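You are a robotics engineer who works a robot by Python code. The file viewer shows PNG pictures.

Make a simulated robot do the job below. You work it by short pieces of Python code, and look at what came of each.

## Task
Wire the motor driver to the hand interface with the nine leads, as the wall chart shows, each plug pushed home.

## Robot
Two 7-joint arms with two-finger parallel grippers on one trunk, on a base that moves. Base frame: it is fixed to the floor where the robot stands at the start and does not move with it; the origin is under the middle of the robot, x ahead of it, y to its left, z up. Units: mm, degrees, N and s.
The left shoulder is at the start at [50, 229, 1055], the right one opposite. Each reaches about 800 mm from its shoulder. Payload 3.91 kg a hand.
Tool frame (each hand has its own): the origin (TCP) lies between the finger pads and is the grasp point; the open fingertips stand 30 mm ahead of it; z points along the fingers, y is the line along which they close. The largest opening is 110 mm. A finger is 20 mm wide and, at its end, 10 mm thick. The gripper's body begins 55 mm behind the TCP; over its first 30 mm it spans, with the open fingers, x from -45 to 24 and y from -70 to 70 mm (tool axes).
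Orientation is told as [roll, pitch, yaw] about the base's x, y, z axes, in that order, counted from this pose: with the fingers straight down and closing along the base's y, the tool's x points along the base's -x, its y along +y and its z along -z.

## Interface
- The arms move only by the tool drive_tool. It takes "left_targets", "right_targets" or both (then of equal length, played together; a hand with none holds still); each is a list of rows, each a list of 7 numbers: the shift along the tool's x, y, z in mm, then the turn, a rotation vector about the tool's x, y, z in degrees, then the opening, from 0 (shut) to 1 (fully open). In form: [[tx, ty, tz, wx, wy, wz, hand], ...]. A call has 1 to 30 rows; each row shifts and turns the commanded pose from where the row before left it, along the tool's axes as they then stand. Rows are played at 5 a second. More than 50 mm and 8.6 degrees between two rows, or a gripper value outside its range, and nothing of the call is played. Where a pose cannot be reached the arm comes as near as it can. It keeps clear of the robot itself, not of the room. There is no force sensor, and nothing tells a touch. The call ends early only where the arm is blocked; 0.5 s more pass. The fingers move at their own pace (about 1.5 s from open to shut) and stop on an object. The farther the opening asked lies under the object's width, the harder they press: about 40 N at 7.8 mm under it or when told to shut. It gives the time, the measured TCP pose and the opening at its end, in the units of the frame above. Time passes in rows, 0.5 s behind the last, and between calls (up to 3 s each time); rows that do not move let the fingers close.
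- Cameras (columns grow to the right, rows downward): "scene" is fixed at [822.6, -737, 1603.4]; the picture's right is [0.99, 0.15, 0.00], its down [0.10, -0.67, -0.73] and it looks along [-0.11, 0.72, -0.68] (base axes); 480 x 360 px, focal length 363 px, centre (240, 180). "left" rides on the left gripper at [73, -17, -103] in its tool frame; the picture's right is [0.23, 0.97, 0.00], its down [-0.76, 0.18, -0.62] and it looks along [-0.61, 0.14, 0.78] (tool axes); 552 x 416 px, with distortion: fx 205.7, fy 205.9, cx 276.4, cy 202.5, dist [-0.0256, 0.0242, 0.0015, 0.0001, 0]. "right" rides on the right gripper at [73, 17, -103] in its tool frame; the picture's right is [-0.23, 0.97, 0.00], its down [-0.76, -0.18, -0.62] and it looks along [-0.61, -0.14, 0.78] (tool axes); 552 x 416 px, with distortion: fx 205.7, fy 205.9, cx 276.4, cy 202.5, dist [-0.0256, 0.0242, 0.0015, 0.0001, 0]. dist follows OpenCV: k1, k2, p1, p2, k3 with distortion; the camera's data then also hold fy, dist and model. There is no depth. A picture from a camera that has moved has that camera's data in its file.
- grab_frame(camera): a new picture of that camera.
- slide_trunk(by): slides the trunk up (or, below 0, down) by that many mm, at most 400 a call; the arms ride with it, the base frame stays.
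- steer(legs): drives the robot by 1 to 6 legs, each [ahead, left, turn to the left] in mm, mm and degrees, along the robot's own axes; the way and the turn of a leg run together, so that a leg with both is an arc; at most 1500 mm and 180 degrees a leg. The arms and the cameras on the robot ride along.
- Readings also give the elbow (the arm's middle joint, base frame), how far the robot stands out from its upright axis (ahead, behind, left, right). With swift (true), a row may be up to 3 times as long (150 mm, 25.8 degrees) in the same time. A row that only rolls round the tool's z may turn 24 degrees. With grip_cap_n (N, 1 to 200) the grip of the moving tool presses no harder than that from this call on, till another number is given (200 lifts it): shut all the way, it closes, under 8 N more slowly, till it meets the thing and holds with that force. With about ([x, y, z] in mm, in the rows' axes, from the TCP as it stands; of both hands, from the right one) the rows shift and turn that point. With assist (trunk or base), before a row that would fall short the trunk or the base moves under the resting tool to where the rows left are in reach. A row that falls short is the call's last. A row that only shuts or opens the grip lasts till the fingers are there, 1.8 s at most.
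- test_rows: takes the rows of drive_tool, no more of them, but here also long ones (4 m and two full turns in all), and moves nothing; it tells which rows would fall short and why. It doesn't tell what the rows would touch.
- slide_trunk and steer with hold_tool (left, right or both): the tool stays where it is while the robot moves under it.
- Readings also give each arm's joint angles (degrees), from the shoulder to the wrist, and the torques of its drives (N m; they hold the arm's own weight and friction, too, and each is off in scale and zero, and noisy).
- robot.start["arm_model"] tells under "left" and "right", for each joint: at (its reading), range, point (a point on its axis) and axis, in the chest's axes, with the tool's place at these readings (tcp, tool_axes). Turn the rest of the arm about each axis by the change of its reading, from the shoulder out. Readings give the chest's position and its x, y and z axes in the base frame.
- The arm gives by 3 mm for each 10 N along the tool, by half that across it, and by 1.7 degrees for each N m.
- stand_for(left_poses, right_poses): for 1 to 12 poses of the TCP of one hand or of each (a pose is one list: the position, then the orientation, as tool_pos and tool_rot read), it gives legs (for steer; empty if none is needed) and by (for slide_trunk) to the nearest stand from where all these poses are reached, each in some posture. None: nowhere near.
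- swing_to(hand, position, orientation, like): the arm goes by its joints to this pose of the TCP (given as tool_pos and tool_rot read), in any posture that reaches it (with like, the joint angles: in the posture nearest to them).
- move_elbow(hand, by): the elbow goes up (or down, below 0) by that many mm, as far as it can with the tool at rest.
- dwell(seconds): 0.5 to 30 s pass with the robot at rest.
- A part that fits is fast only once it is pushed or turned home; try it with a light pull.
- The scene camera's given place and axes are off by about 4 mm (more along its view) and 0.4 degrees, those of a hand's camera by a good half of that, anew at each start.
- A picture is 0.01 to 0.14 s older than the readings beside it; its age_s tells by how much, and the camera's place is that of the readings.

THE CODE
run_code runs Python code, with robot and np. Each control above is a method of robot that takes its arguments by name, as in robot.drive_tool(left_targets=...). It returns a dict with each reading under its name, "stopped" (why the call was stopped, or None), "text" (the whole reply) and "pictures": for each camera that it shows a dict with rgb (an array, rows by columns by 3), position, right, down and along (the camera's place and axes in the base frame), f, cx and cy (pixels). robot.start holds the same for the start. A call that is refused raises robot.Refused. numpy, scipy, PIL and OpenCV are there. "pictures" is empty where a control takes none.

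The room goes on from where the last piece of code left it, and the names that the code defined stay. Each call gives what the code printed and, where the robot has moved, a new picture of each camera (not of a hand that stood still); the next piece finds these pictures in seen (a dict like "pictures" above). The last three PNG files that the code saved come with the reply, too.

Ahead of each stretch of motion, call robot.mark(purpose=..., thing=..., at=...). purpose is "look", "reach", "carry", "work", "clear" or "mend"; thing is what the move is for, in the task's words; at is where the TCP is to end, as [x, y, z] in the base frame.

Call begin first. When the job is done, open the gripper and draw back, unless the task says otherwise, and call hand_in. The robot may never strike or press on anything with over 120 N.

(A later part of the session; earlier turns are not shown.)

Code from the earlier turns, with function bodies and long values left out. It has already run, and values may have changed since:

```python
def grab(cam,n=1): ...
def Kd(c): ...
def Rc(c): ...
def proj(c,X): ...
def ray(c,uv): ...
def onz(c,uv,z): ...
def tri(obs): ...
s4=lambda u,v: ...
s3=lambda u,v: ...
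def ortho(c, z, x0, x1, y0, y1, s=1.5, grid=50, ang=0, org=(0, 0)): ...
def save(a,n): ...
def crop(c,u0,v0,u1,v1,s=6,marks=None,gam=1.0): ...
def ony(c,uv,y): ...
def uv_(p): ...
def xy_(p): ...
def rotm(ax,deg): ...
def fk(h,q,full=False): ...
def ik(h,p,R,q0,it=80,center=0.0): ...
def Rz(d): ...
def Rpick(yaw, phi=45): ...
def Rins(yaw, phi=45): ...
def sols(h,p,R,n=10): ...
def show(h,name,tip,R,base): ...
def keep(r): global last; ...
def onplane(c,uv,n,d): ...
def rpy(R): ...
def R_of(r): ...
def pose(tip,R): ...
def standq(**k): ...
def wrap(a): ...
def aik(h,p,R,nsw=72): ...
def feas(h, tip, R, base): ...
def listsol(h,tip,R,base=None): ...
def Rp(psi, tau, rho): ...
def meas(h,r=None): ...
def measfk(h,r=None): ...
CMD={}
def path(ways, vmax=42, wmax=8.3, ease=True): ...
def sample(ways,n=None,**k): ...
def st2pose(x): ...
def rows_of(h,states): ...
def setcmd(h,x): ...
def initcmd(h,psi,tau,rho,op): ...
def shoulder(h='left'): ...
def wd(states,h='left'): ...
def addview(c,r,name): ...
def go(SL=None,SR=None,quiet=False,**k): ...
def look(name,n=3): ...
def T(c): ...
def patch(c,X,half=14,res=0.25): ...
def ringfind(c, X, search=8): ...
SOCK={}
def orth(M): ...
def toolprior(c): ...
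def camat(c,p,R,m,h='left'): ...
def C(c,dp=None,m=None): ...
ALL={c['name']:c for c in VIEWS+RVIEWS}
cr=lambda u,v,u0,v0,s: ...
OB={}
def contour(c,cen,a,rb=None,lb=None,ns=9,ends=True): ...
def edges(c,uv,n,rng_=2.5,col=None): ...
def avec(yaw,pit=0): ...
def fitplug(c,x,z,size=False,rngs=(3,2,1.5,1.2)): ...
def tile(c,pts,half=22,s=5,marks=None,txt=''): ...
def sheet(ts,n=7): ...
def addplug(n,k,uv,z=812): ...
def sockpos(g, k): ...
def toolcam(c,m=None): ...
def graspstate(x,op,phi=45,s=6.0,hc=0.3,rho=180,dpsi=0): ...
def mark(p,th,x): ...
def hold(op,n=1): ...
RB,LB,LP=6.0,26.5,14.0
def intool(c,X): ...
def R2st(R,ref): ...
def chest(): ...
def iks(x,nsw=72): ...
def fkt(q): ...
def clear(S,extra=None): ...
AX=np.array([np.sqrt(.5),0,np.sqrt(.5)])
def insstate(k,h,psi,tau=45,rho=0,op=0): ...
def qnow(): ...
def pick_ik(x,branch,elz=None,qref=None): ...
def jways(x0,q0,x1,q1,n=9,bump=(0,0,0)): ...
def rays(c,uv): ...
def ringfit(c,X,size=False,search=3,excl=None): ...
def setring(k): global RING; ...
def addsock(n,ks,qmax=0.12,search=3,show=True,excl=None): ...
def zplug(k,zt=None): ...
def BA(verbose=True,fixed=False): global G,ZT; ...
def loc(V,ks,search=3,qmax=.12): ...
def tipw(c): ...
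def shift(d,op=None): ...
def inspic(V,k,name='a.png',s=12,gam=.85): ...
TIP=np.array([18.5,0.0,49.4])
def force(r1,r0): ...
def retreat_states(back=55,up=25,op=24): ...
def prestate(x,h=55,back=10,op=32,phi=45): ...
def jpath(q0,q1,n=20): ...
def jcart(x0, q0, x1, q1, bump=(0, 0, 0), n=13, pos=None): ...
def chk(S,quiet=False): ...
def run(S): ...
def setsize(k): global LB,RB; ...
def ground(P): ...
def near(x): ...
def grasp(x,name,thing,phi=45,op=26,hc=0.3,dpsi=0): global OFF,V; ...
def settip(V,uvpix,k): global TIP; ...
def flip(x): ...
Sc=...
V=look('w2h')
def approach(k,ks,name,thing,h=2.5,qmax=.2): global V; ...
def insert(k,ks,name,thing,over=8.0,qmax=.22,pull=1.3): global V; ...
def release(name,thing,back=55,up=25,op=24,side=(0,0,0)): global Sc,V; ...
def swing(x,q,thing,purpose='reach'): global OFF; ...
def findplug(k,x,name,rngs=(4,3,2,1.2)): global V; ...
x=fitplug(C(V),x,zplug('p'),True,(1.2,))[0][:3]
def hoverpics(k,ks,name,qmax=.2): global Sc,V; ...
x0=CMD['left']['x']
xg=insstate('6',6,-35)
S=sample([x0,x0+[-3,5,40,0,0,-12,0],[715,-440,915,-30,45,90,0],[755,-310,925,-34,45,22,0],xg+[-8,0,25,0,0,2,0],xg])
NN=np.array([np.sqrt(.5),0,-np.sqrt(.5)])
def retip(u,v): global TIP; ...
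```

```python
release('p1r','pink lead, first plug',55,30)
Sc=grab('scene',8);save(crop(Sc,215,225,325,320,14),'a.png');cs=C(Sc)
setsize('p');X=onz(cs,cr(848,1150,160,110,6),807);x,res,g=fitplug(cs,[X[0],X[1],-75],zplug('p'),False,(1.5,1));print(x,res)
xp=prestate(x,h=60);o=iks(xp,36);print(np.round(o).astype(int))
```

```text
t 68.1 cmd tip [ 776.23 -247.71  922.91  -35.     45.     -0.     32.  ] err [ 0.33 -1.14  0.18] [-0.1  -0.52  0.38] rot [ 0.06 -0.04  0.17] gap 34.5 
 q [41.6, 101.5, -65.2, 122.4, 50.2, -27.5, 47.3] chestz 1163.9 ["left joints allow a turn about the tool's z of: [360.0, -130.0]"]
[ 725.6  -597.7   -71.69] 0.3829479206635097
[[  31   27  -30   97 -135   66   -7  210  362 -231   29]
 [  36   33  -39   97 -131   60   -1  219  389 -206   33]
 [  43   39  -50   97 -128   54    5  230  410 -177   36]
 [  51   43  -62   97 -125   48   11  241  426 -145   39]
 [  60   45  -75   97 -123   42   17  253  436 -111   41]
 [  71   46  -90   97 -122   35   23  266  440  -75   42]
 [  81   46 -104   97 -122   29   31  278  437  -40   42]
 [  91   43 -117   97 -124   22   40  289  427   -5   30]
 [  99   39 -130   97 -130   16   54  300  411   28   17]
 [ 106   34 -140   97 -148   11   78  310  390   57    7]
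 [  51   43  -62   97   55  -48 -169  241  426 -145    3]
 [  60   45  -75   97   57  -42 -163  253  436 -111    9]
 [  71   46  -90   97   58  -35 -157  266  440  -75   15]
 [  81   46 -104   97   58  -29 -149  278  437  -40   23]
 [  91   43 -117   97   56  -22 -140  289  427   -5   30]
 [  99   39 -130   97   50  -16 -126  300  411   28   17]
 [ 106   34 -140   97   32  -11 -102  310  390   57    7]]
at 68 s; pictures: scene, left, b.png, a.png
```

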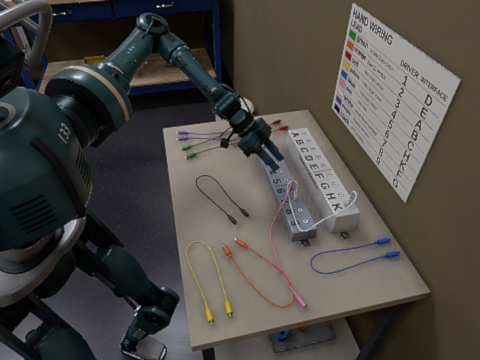

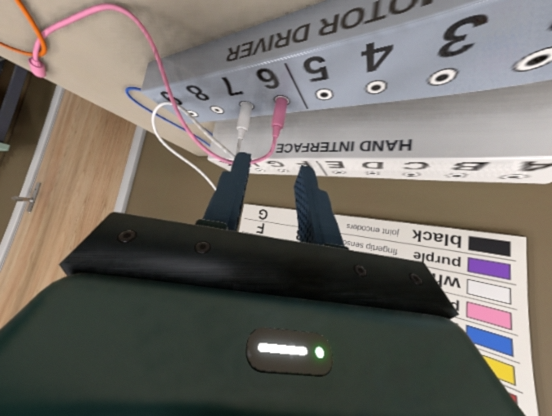

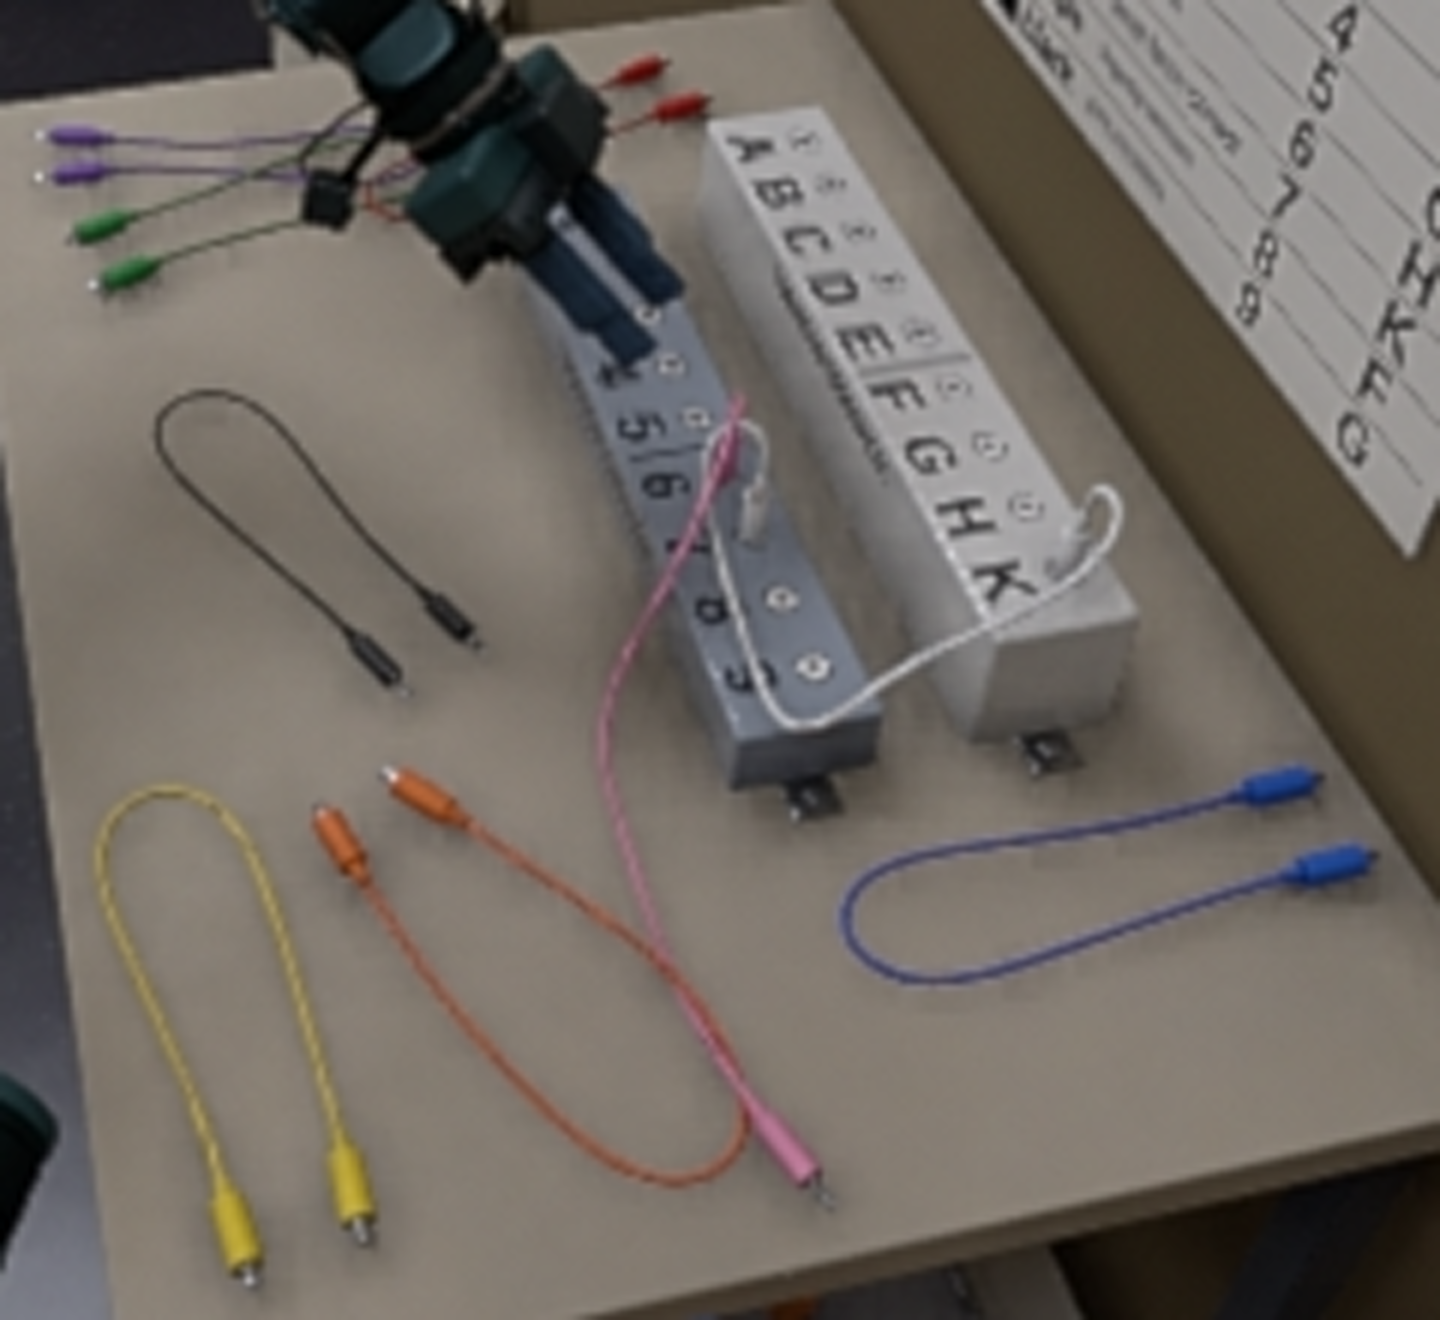

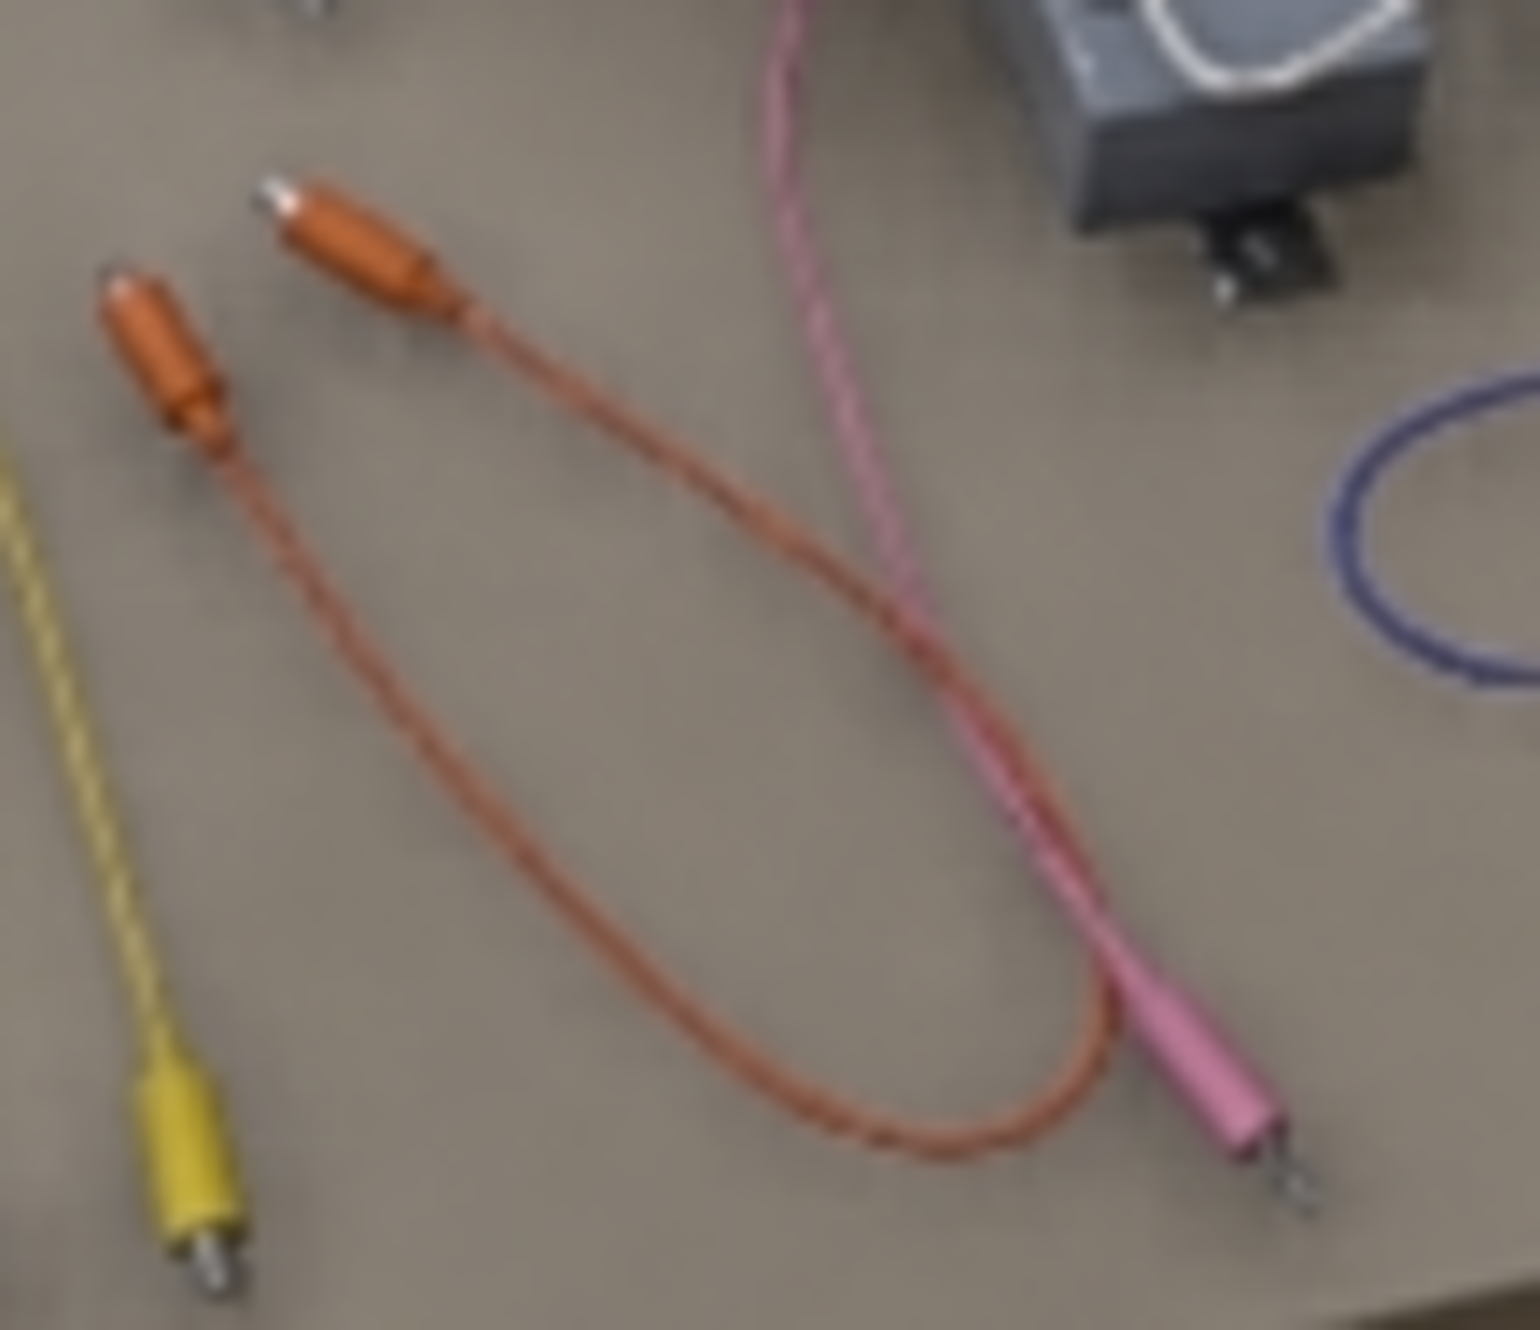

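```python
OFF=np.array([0,0,0.]);xp=prestate(x,h=55);x0=CMD['left']['x']
S=sample([x0,[735,-400,940,-52,45,85,32],xp]);print(clear(S))
if chk(S):
    mark('reach','pink lead, second plug',xp);run(S);x=findplug('p',x,'p2pre',(5,3,2,1.2))
```

```text
[81, 86, 90, 94, 98, 101, 104, 106, 108, 123, 123, 124, 124, 122, 119, 116, 112, 107, 102, 96, 90, 83, 77, 70, 62, 55]
26 rows; every row is in reach
t 74.0 cmd tip [ 722.79 -589.23  863.28  -71.69   45.    180.     32.  ] err [ 0.29  0.72 -0.29] [ 0.33 -0.07  0.22] rot [-0.19 -0.06 -0.21] gap 32.3 
 q [61.6, 45.7, -78.1, 97.2, 56.8, -39.9, -162.0] chestz 1164.3 ["left joints allow a turn about the tool's z of: [100.0, -360.0]"]
[ 726.75 -600.75  -72.46] 0.09317938481991214 sized [ 726.73 -600.71  -72.39    5.71   25.77] 0.05346932865985115 off [-0.65 -0.11 -0.38]
at 74 s; pictures: scene, left, a.png
```

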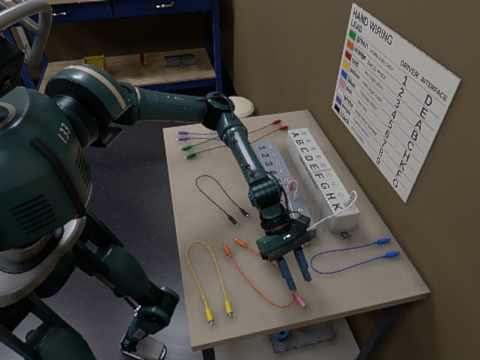

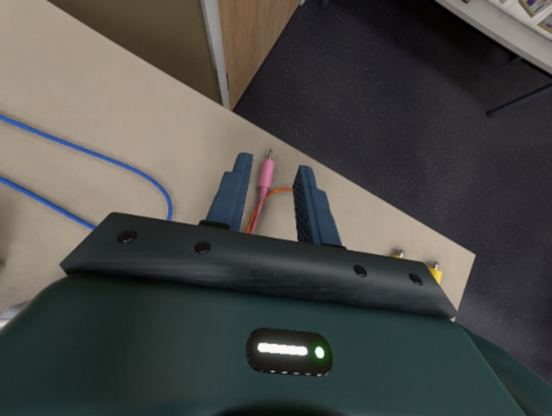

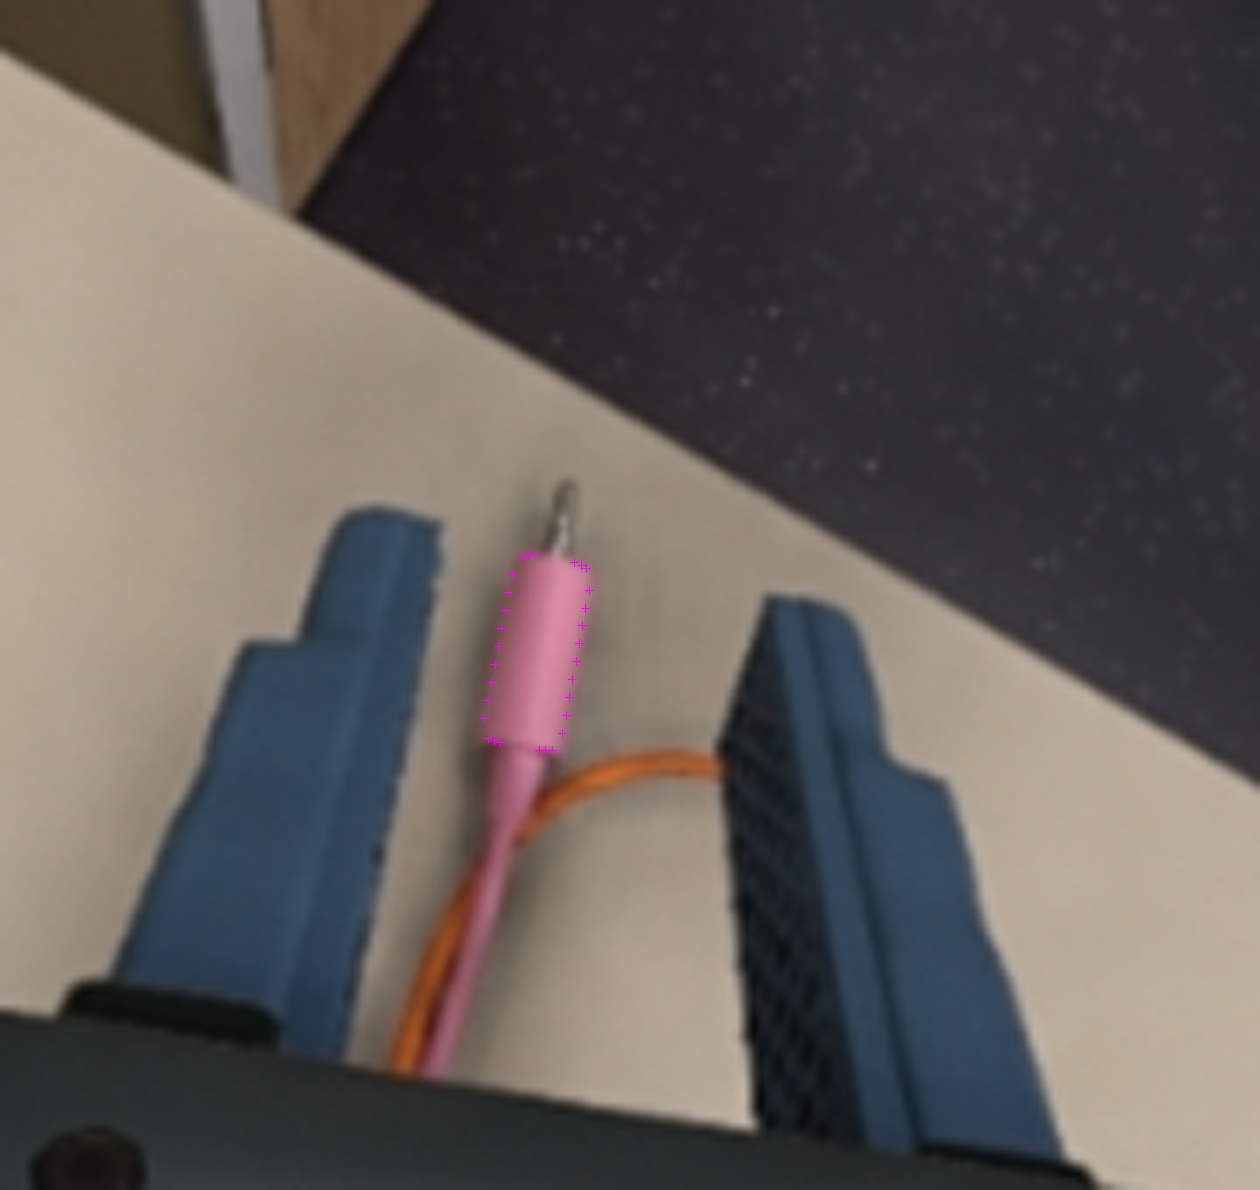

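```python
x[:2]+=avec(x[2])[:2]*1.0
grasp(x,'p2g','pink lead, second plug',op=24)
```

```text
5 rows; every row is in reach
t 75.8 cmd tip [ 728.   -602.58  808.66  -72.39   45.    180.      0.  ] err [-0.73  1.35  0.13] [-0.54 -0.86  1.42] rot [-0.29 -0.09  0.09] gap 10.3 
 q [57.9, 40.7, -80.2, 88.3, 55.3, -33.4, -165.1] chestz 1164.3 ["left joints allow a turn about the tool's z of: [130.0, -330.0]"]
off [-0.85  0.59  0.11]
at 76 s; pictures: scene, left, a.png
```

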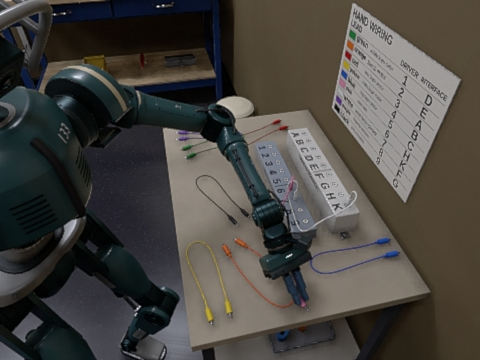

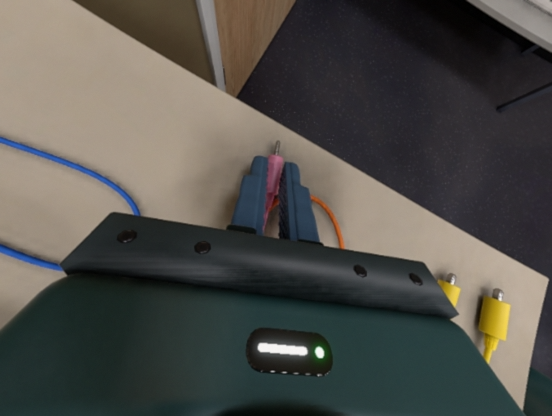

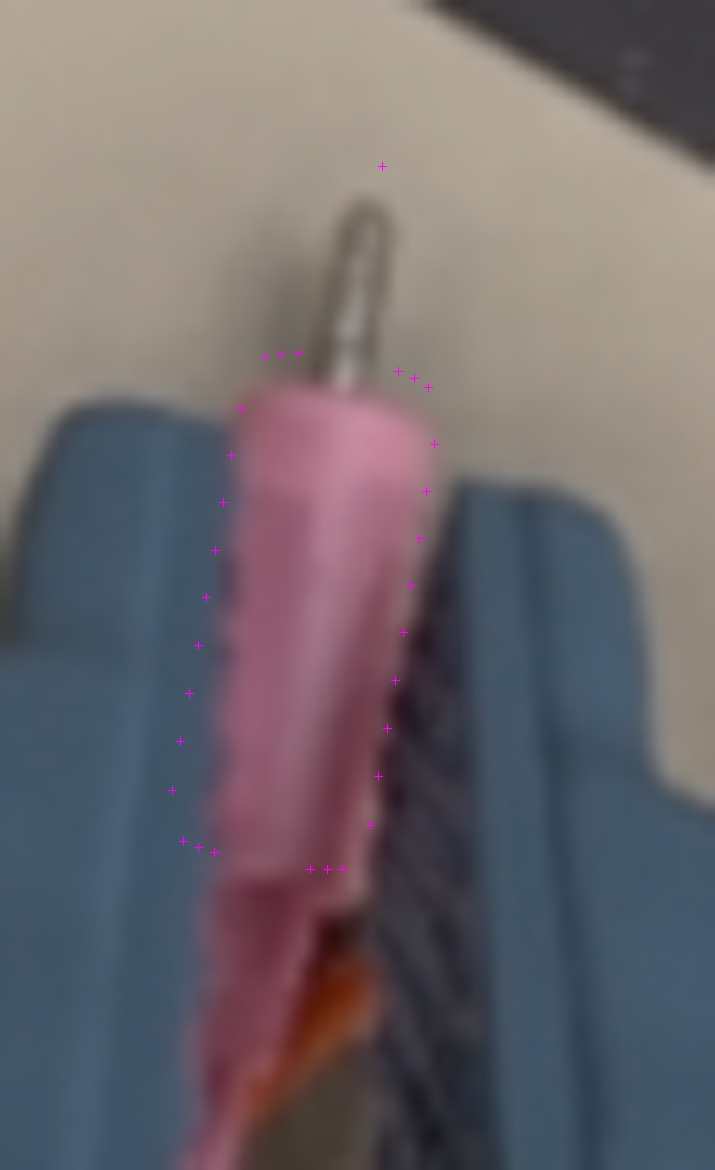

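```python
settip(V,cr(370,200,250,125,13),'p');print(NN@TIP,AX@TIP)
x0=CMD['left']['x']
S=sample([x0,x0+[-8,6,38,0,-4,0,0],[645,-515,865,-75,28,178,0],[578,-415,872,-80,15,170,0],[560,-362,885,-82,10,165,0]],vmax=24);print(clear(S,TIP),wd(S))
if chk(S):
    mark('carry','pink lead, second plug, out from under the orange lead',S[-1]);run(S);Sc=grab('scene',2);save(crop(Sc,160,150,360,335,7),'b.png')
```

```text
TIP [16.2  -0.08 49.28]
-23.392655621599378 46.29814771898719
[22, 41, 49, 51, 53, 54, 55, 55, 55, 55, 55, 57, 62, 67] [456 443 426 408 390 372 356 340 324 309 294 280 266 254]
14 rows; every row is in reach
t 79.0 cmd tip [ 560. -362.  885.  -82.   10.  165.    0.] err [-0.24 -0.38  1.86] [0.8  0.02 0.98] rot [-0.04 -0.03 -0.22] gap 10.3 
 q [67.2, 72.6, -80.6, 138.4, 73.5, -77.2, -148.5] chestz 1164.2 ["left joints allow a turn about the tool's z of: [20.0, -320.0]"]
at 79 s; pictures: scene, left, b.png
```

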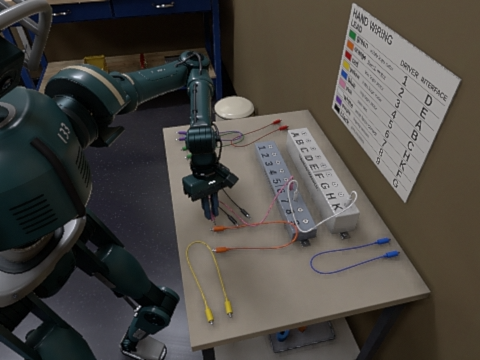

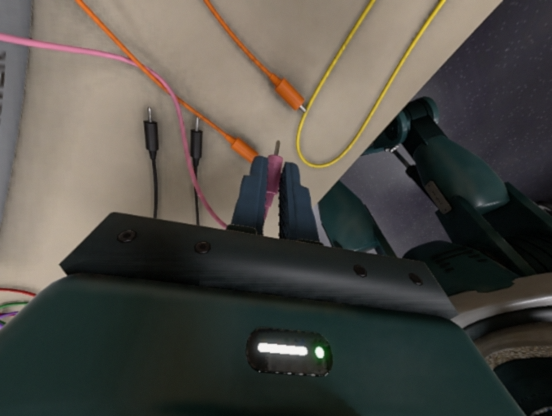

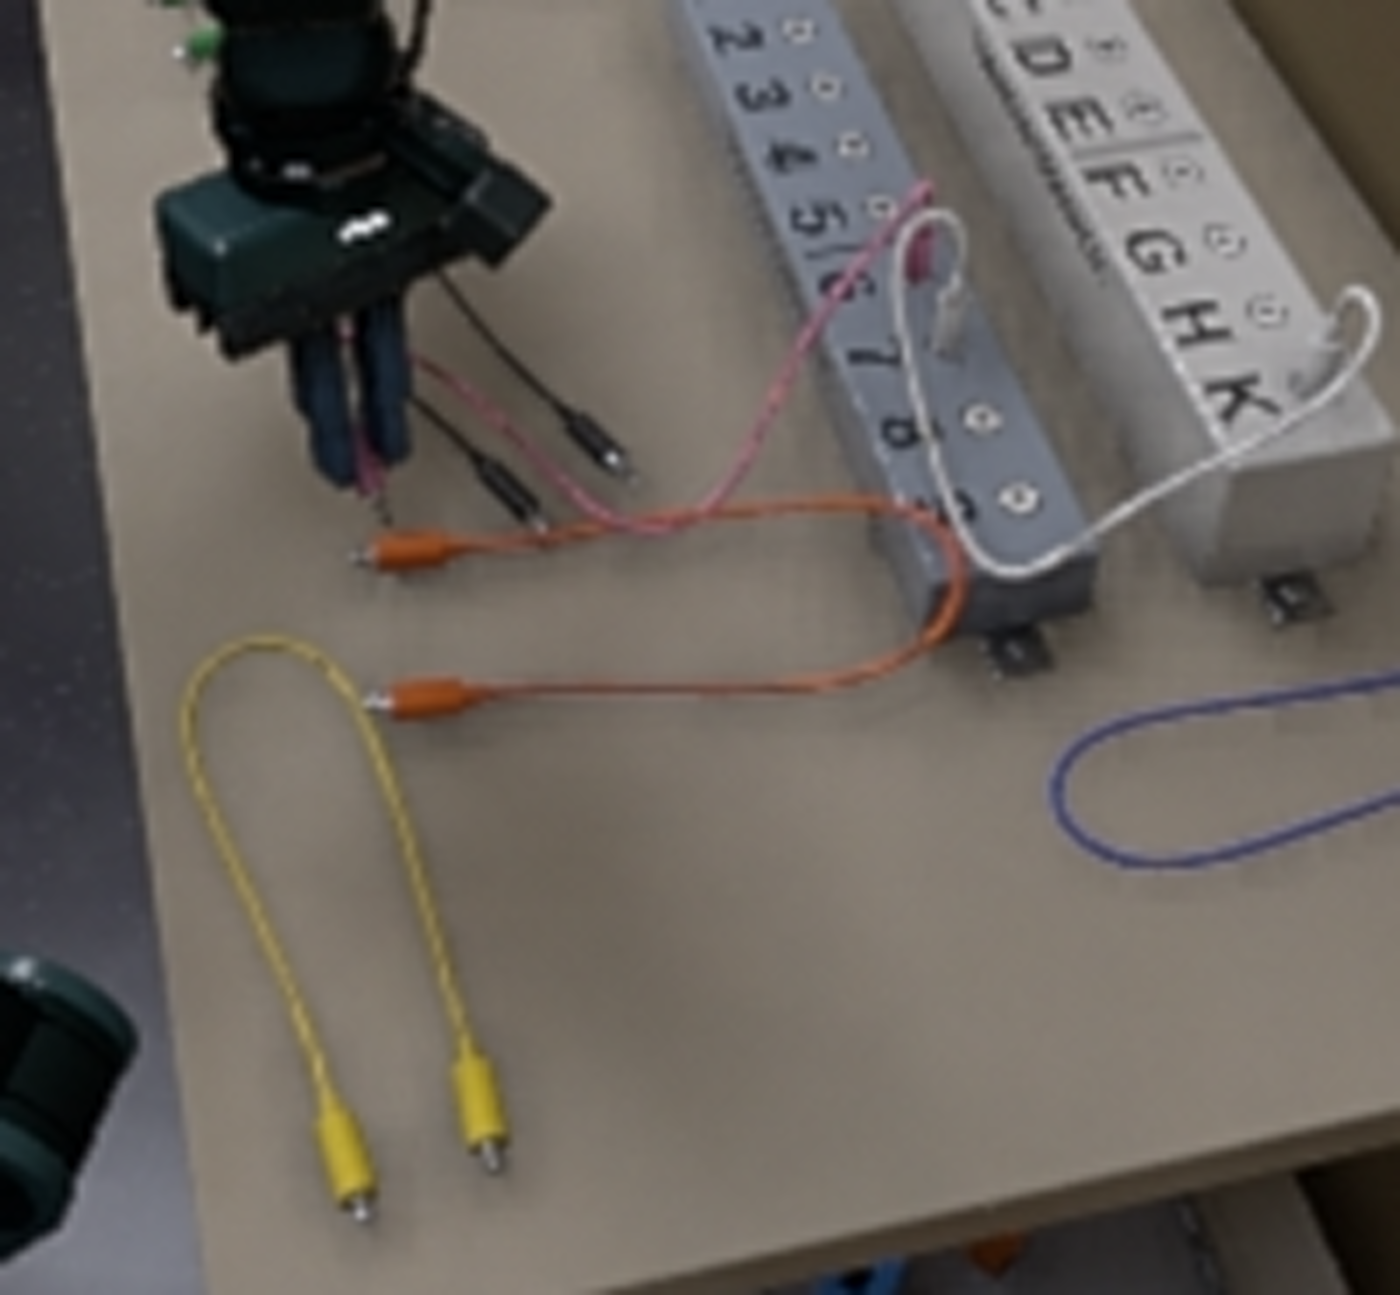

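```python
TIP=np.array([16.6,-0.05,48.9])
x0=CMD['left']['x'];xg=insstate('H',7,-65)
S=sample([x0,[625,-400,925,-78,18,130,0],[730,-415,965,-72,32,75,0],[860,-385,985,-66,43,18,0],xg+[-8,-2,28,0,0,2,0],xg],vmax=30);print(clear(S,TIP),wd(S))
if chk(S):
    mark('carry','pink lead, second plug to interface socket H',xg);run(S);hoverpics('H','FGH','p2h')
```

```text
[77, 87, 95, 103, 110, 116, 122, 127, 132, 137, 141, 144, 147, 110, 112, 114, 117, 118, 131, 127, 77, 59, 35, 7] [264 274 284 294 303 312 320 329 337 346 355 365 376 386 396 407 418 431 445 462 482 502 519 532]
24 rows; every row is in reach
t 84.3 cmd tip [ 923.61 -353.69  908.22  -65.     45.     -0.      0.  ] err [-1.21  0.46  0.96] [-0.52  0.03 -0.14] rot [-0.   -0.23  0.01] gap 10.3 
 q [61.2, 63.3, -64.3, 67.1, 107.8, -47.9, -43.6] chestz 1162.1 ["left joints allow a turn about the tool's z of: [130.0, -220.0]"]
p2h F(-0.0,0.8 q0.08) G(-0.1,0.9 q0.09) H(0.0,0.9 q0.09)
  dp [-0.1  -0.74  0.12  0.    0.   -0.01] res px 0.05
tip-socket [-0.84 -0.73  8.01] off [-1.69 -0.85  0.58]
at 84 s; pictures: scene, left, a.png, b.png
```

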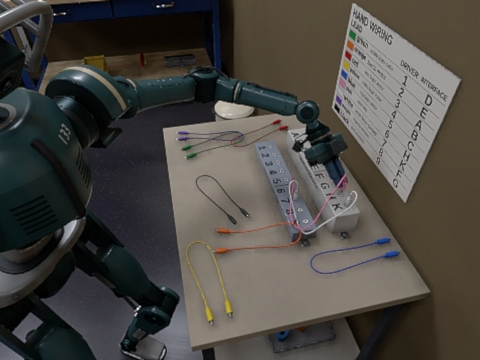

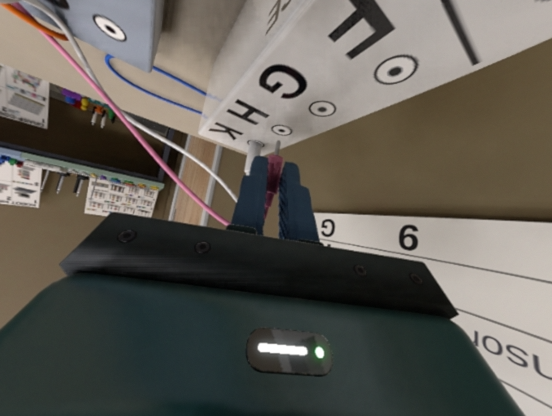

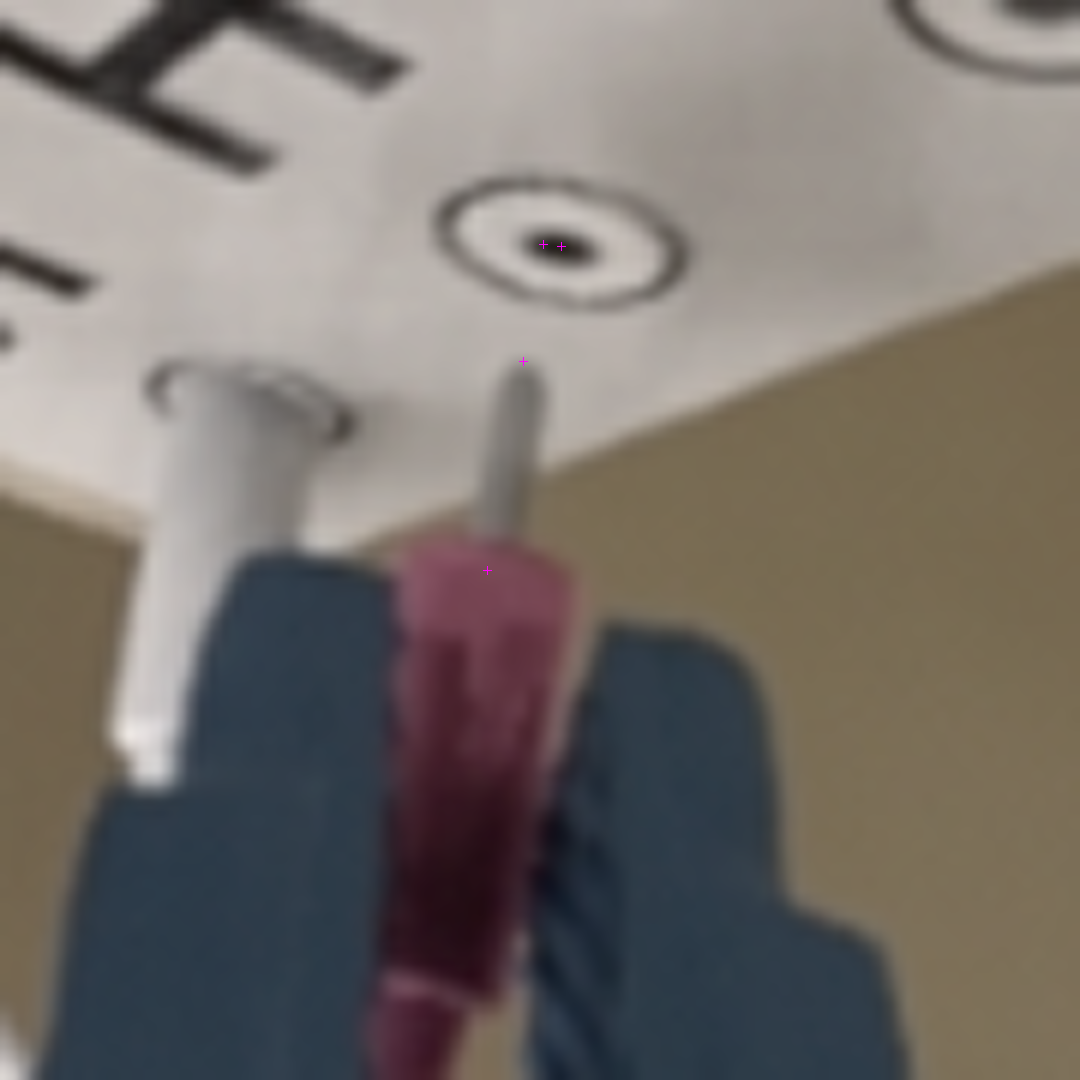

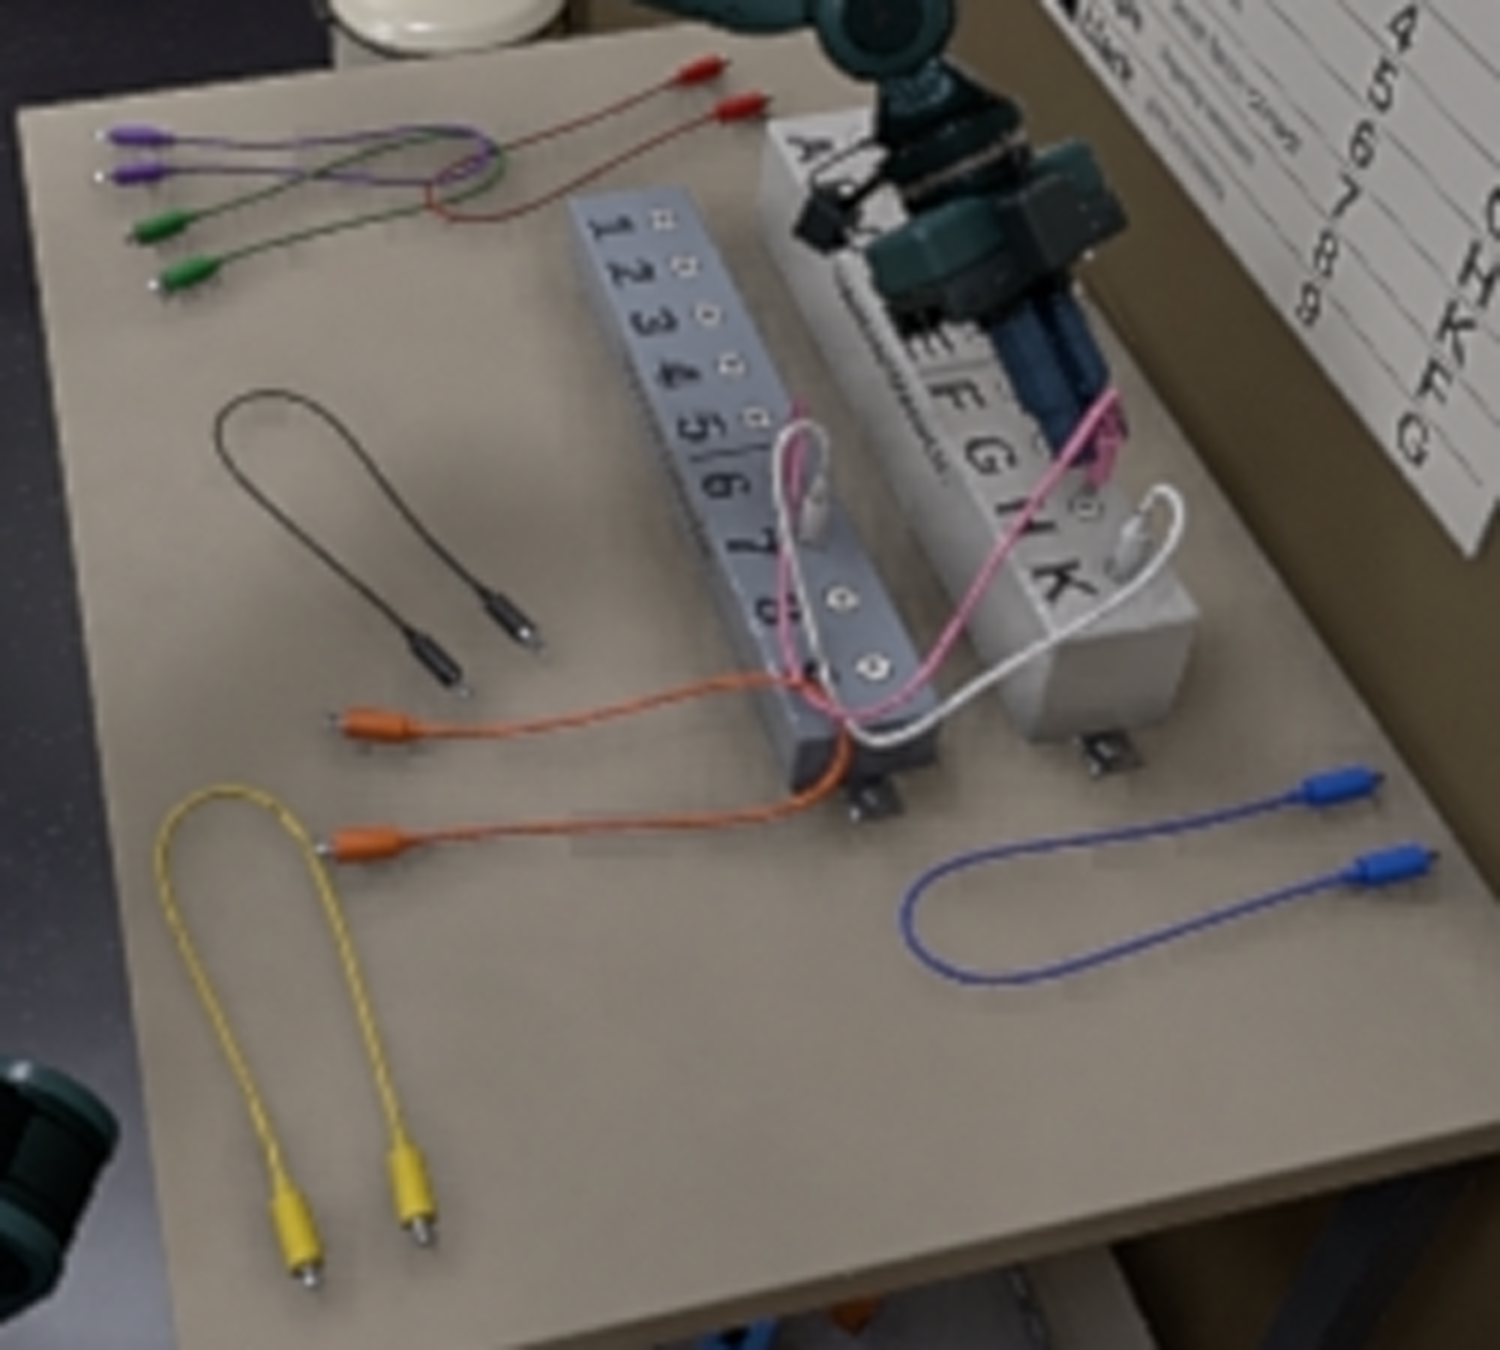

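```python
retip(526,360)
insert('H','FG','p2','pink lead, second plug into interface socket H')
```

```text
TIP [16.67  0.1  48.97] perp -22.8395490323255 along 46.418570905124916
t 85.2 cmd tip [ 924.32 -353.02  893.32  -65.     45.     -0.      0.  ] err [-0.69  0.16  5.67] [-0.9  -0.11  5.72] rot [-0.27 -0.36 -0.19] gap 10.3 
 q [59.9, 62.4, -63.7, 65.5, 108.7, -47.3, -45.6] chestz 1162.5 ["left joints allow a turn about the tool's z of: [120.0, -220.0]"]
p2i F(-0.4,1.1 q0.10) G(-0.5,1.5 q0.12)
  dp [-0.15 -0.79  0.5  -0.02  0.    0.01] res px 0.08
IN [ 0.55 -0.16 -1.15] [ 2.94 -1.59 -6.58]
at 85 s; pictures: scene, left, a.png
```

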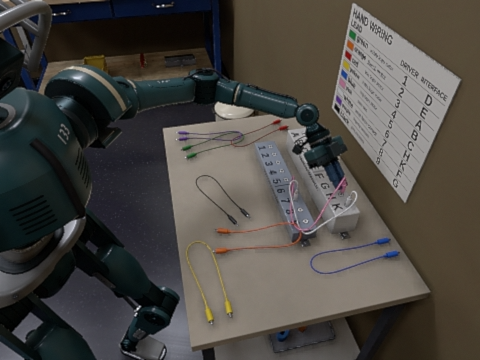

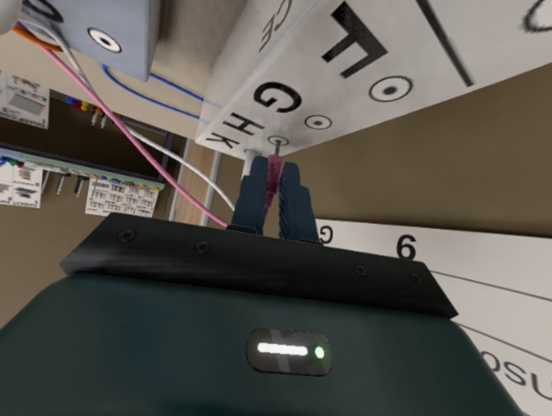

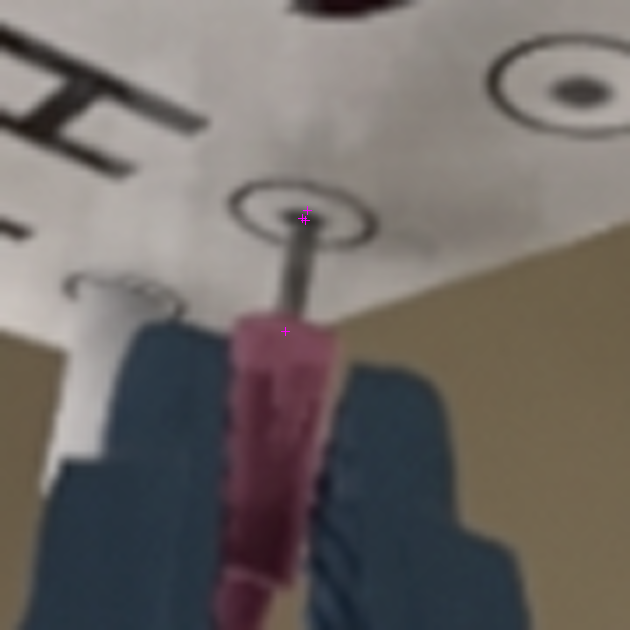

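```python
a0=inspic(V,'H',s=12)
hd=avec(-65);lt=avec(25);d=-1.1*hd-0.45*lt
mark('mend','pink lead, second plug into interface socket H',CMD['left']['x'])
go(np.array([shift(d*.5+[0,0,5.5]),shift(d+[0,0,5.5]),shift(d+[0,0,2]),shift(d)]));V=look('p2i2',2);c=loc(V,'FG',qmax=.22);print(tipw(c)-SOCK['H'],force(last,ALL['p2h']['r']))
save(np.hstack([a0[150:750,240:840],inspic(V,'H',s=12)[150:750,240:840]]),'a.png')
```

```text
t 86.3 cmd tip [ 923.44 -352.22  893.32  -65.     45.     -0.      0.  ] err [-1.21 -0.09  3.67] [-0.41 -0.25  3.16] rot [-0.03 -0.17 -0.26] gap 10.3 
 q [59.6, 62.6, -63.6, 65.8, 108.6, -47.2, -45.5] chestz 1161.9 ["left joints allow a turn about the tool's z of: [120.0, -220.0]"]
p2i2 F(-0.3,1.4 q0.08) G(-0.5,1.6 q0.12)
  dp [ 0.09 -1.19  0.24 -0.03 -0.    0.02] res px 0.13
[-0.36  0.7  -3.9 ] [ 0.55 -0.31 -2.43]
at 86 s; pictures: scene, a.png
```

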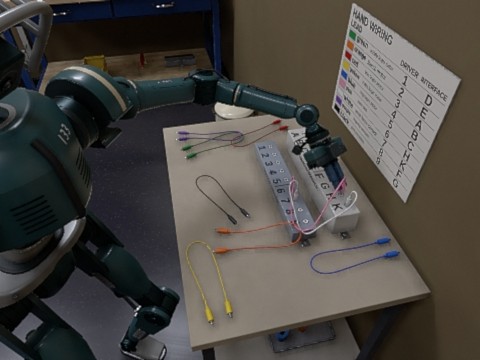

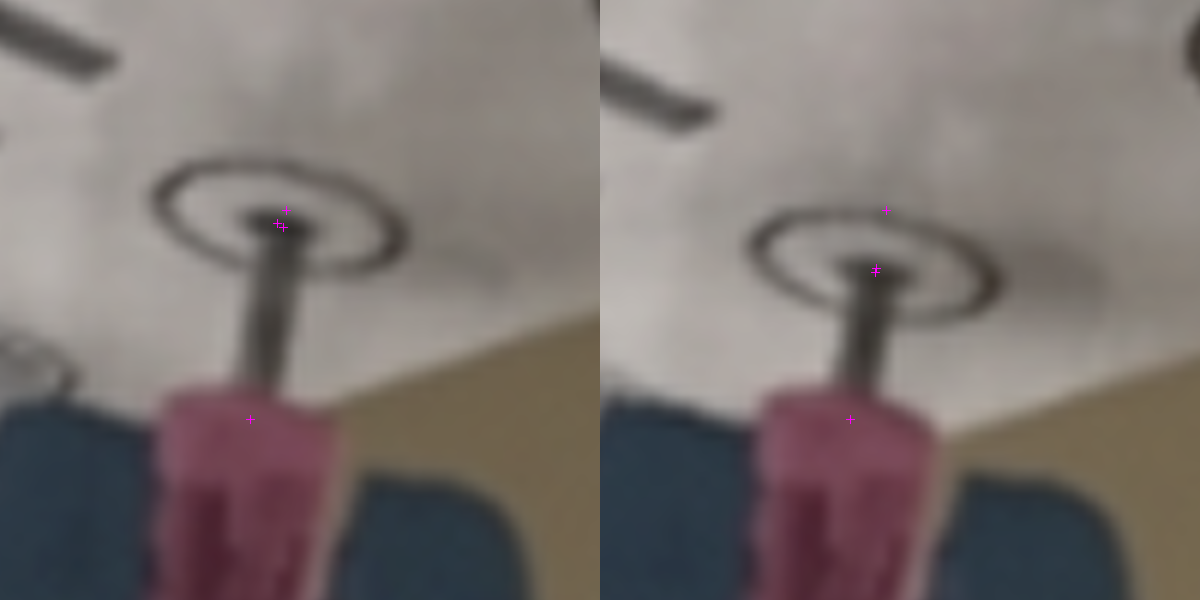

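```python
def home(k,ks,name,thing,base,rfree,over=8.0,qmax=.22,pull=1.3,out=None):
    global V
    out=out or [];at=lambda dep:base-np.array([0,0,dep,0,0,0,0]);mark('work',thing,at(LP))
    go(np.array([at(12),at(17),at(LP+over-2),at(LP+over)]));V=look(name+'s',2);c=loc(V,ks,qmax=qmax);e=tipw(c)-SOCK[k];print('PRESS',e,force(last,rfree));out.append(inspic(V,k,s=7))
    if e[2]<-13.6:
        go(np.array([at(LP+2),at(LP-pull)]));V=look(name+'p',2);c=loc(V,ks,qmax=qmax);e=tipw(c)-SOCK[k];print('PULL',e,force(last,rfree));out.append(inspic(V,k,s=7))
    save(np.hstack(out),'a.png')
    for key in [kk for kk in OB if kk[0].startswith(name) and kk[0][len(name)] in 'isp' and not kk[0].endswith('pre')]: del OB[key]
def insert(k,ks,name,thing,over=8.0,qmax=.22,pull=1.3):
    global V,IBASE,RFREE
    RFREE=V['r'];d=tipw(C(V))-SOCK[k];IBASE=base=shift(-d);at=lambda dep:base-np.array([0,0,dep,0,0,0,0])
    mark('work',thing,at(LP))
    go(np.array([at(-min(d[2],3.0)*.6),at(0.5),at(3.5),at(7)]));V=look(name+'i',2);c=loc(V,ks,qmax=qmax);e=tipw(c)-SOCK[k];print('IN',e,force(last,RFREE));a=inspic(V,k,s=7)
    if e[2]<-3.0: home(k,ks,name,thing,base,RFREE,over,qmax,pull,[a])
    else: inspic(V,k,s=12)
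TIP=TIP-0.6*NN
home('H','FG','p2','pink lead, second plug into interface socket H',shift([0,0,7]),ALL['p2h']['r'])
```

```text
t 87.4 cmd tip [ 923.44 -352.22  878.32  -65.     45.     -0.      0.  ] err [-0.62 -0.76  7.47] [-0.56 -0.49  6.66] rot [-0.7  -0.63 -0.01] gap 10.3 
 q [57.8, 62.0, -62.9, 64.9, 109.5, -45.8, -47.3] chestz 1161.2 ["left joints allow a turn about the tool's z of: [120.0, -240.0]"]
p2s F(0.2,0.5 q0.09) G(0.2,0.8 q0.16)
  dp [-0.63 -0.26  0.28 -0.01  0.    0.  ] res px 0.04
PRESS [  0.62  -0.41 -14.06] [ 2.34 -0.92 -9.44]
t 88.2 cmd tip [ 923.44 -352.22  887.62  -65.     45.     -0.      0.  ] err [-0.45 -1.15 -1.53] [ 0.59 -0.45 -2.2 ] rot [ 0.03 -0.3   0.08] gap 10.3 
 q [58.4, 62.1, -63.2, 65.3, 108.5, -46.5, -46.1] chestz 1160.8 ["left joints allow a turn about the tool's z of: [120.0, -220.0]"]
p2p F(-0.1,1.5 q0.10) G(-0.3,2.1 q0.16)
  dp [-0.64 -1.05  0.58 -0.02  0.    0.01] res px 0.1
PULL [  0.48  -0.13 -14.06] [-1.9   1.76  3.5 ]
at 88 s; pictures: scene, left, a.png
```

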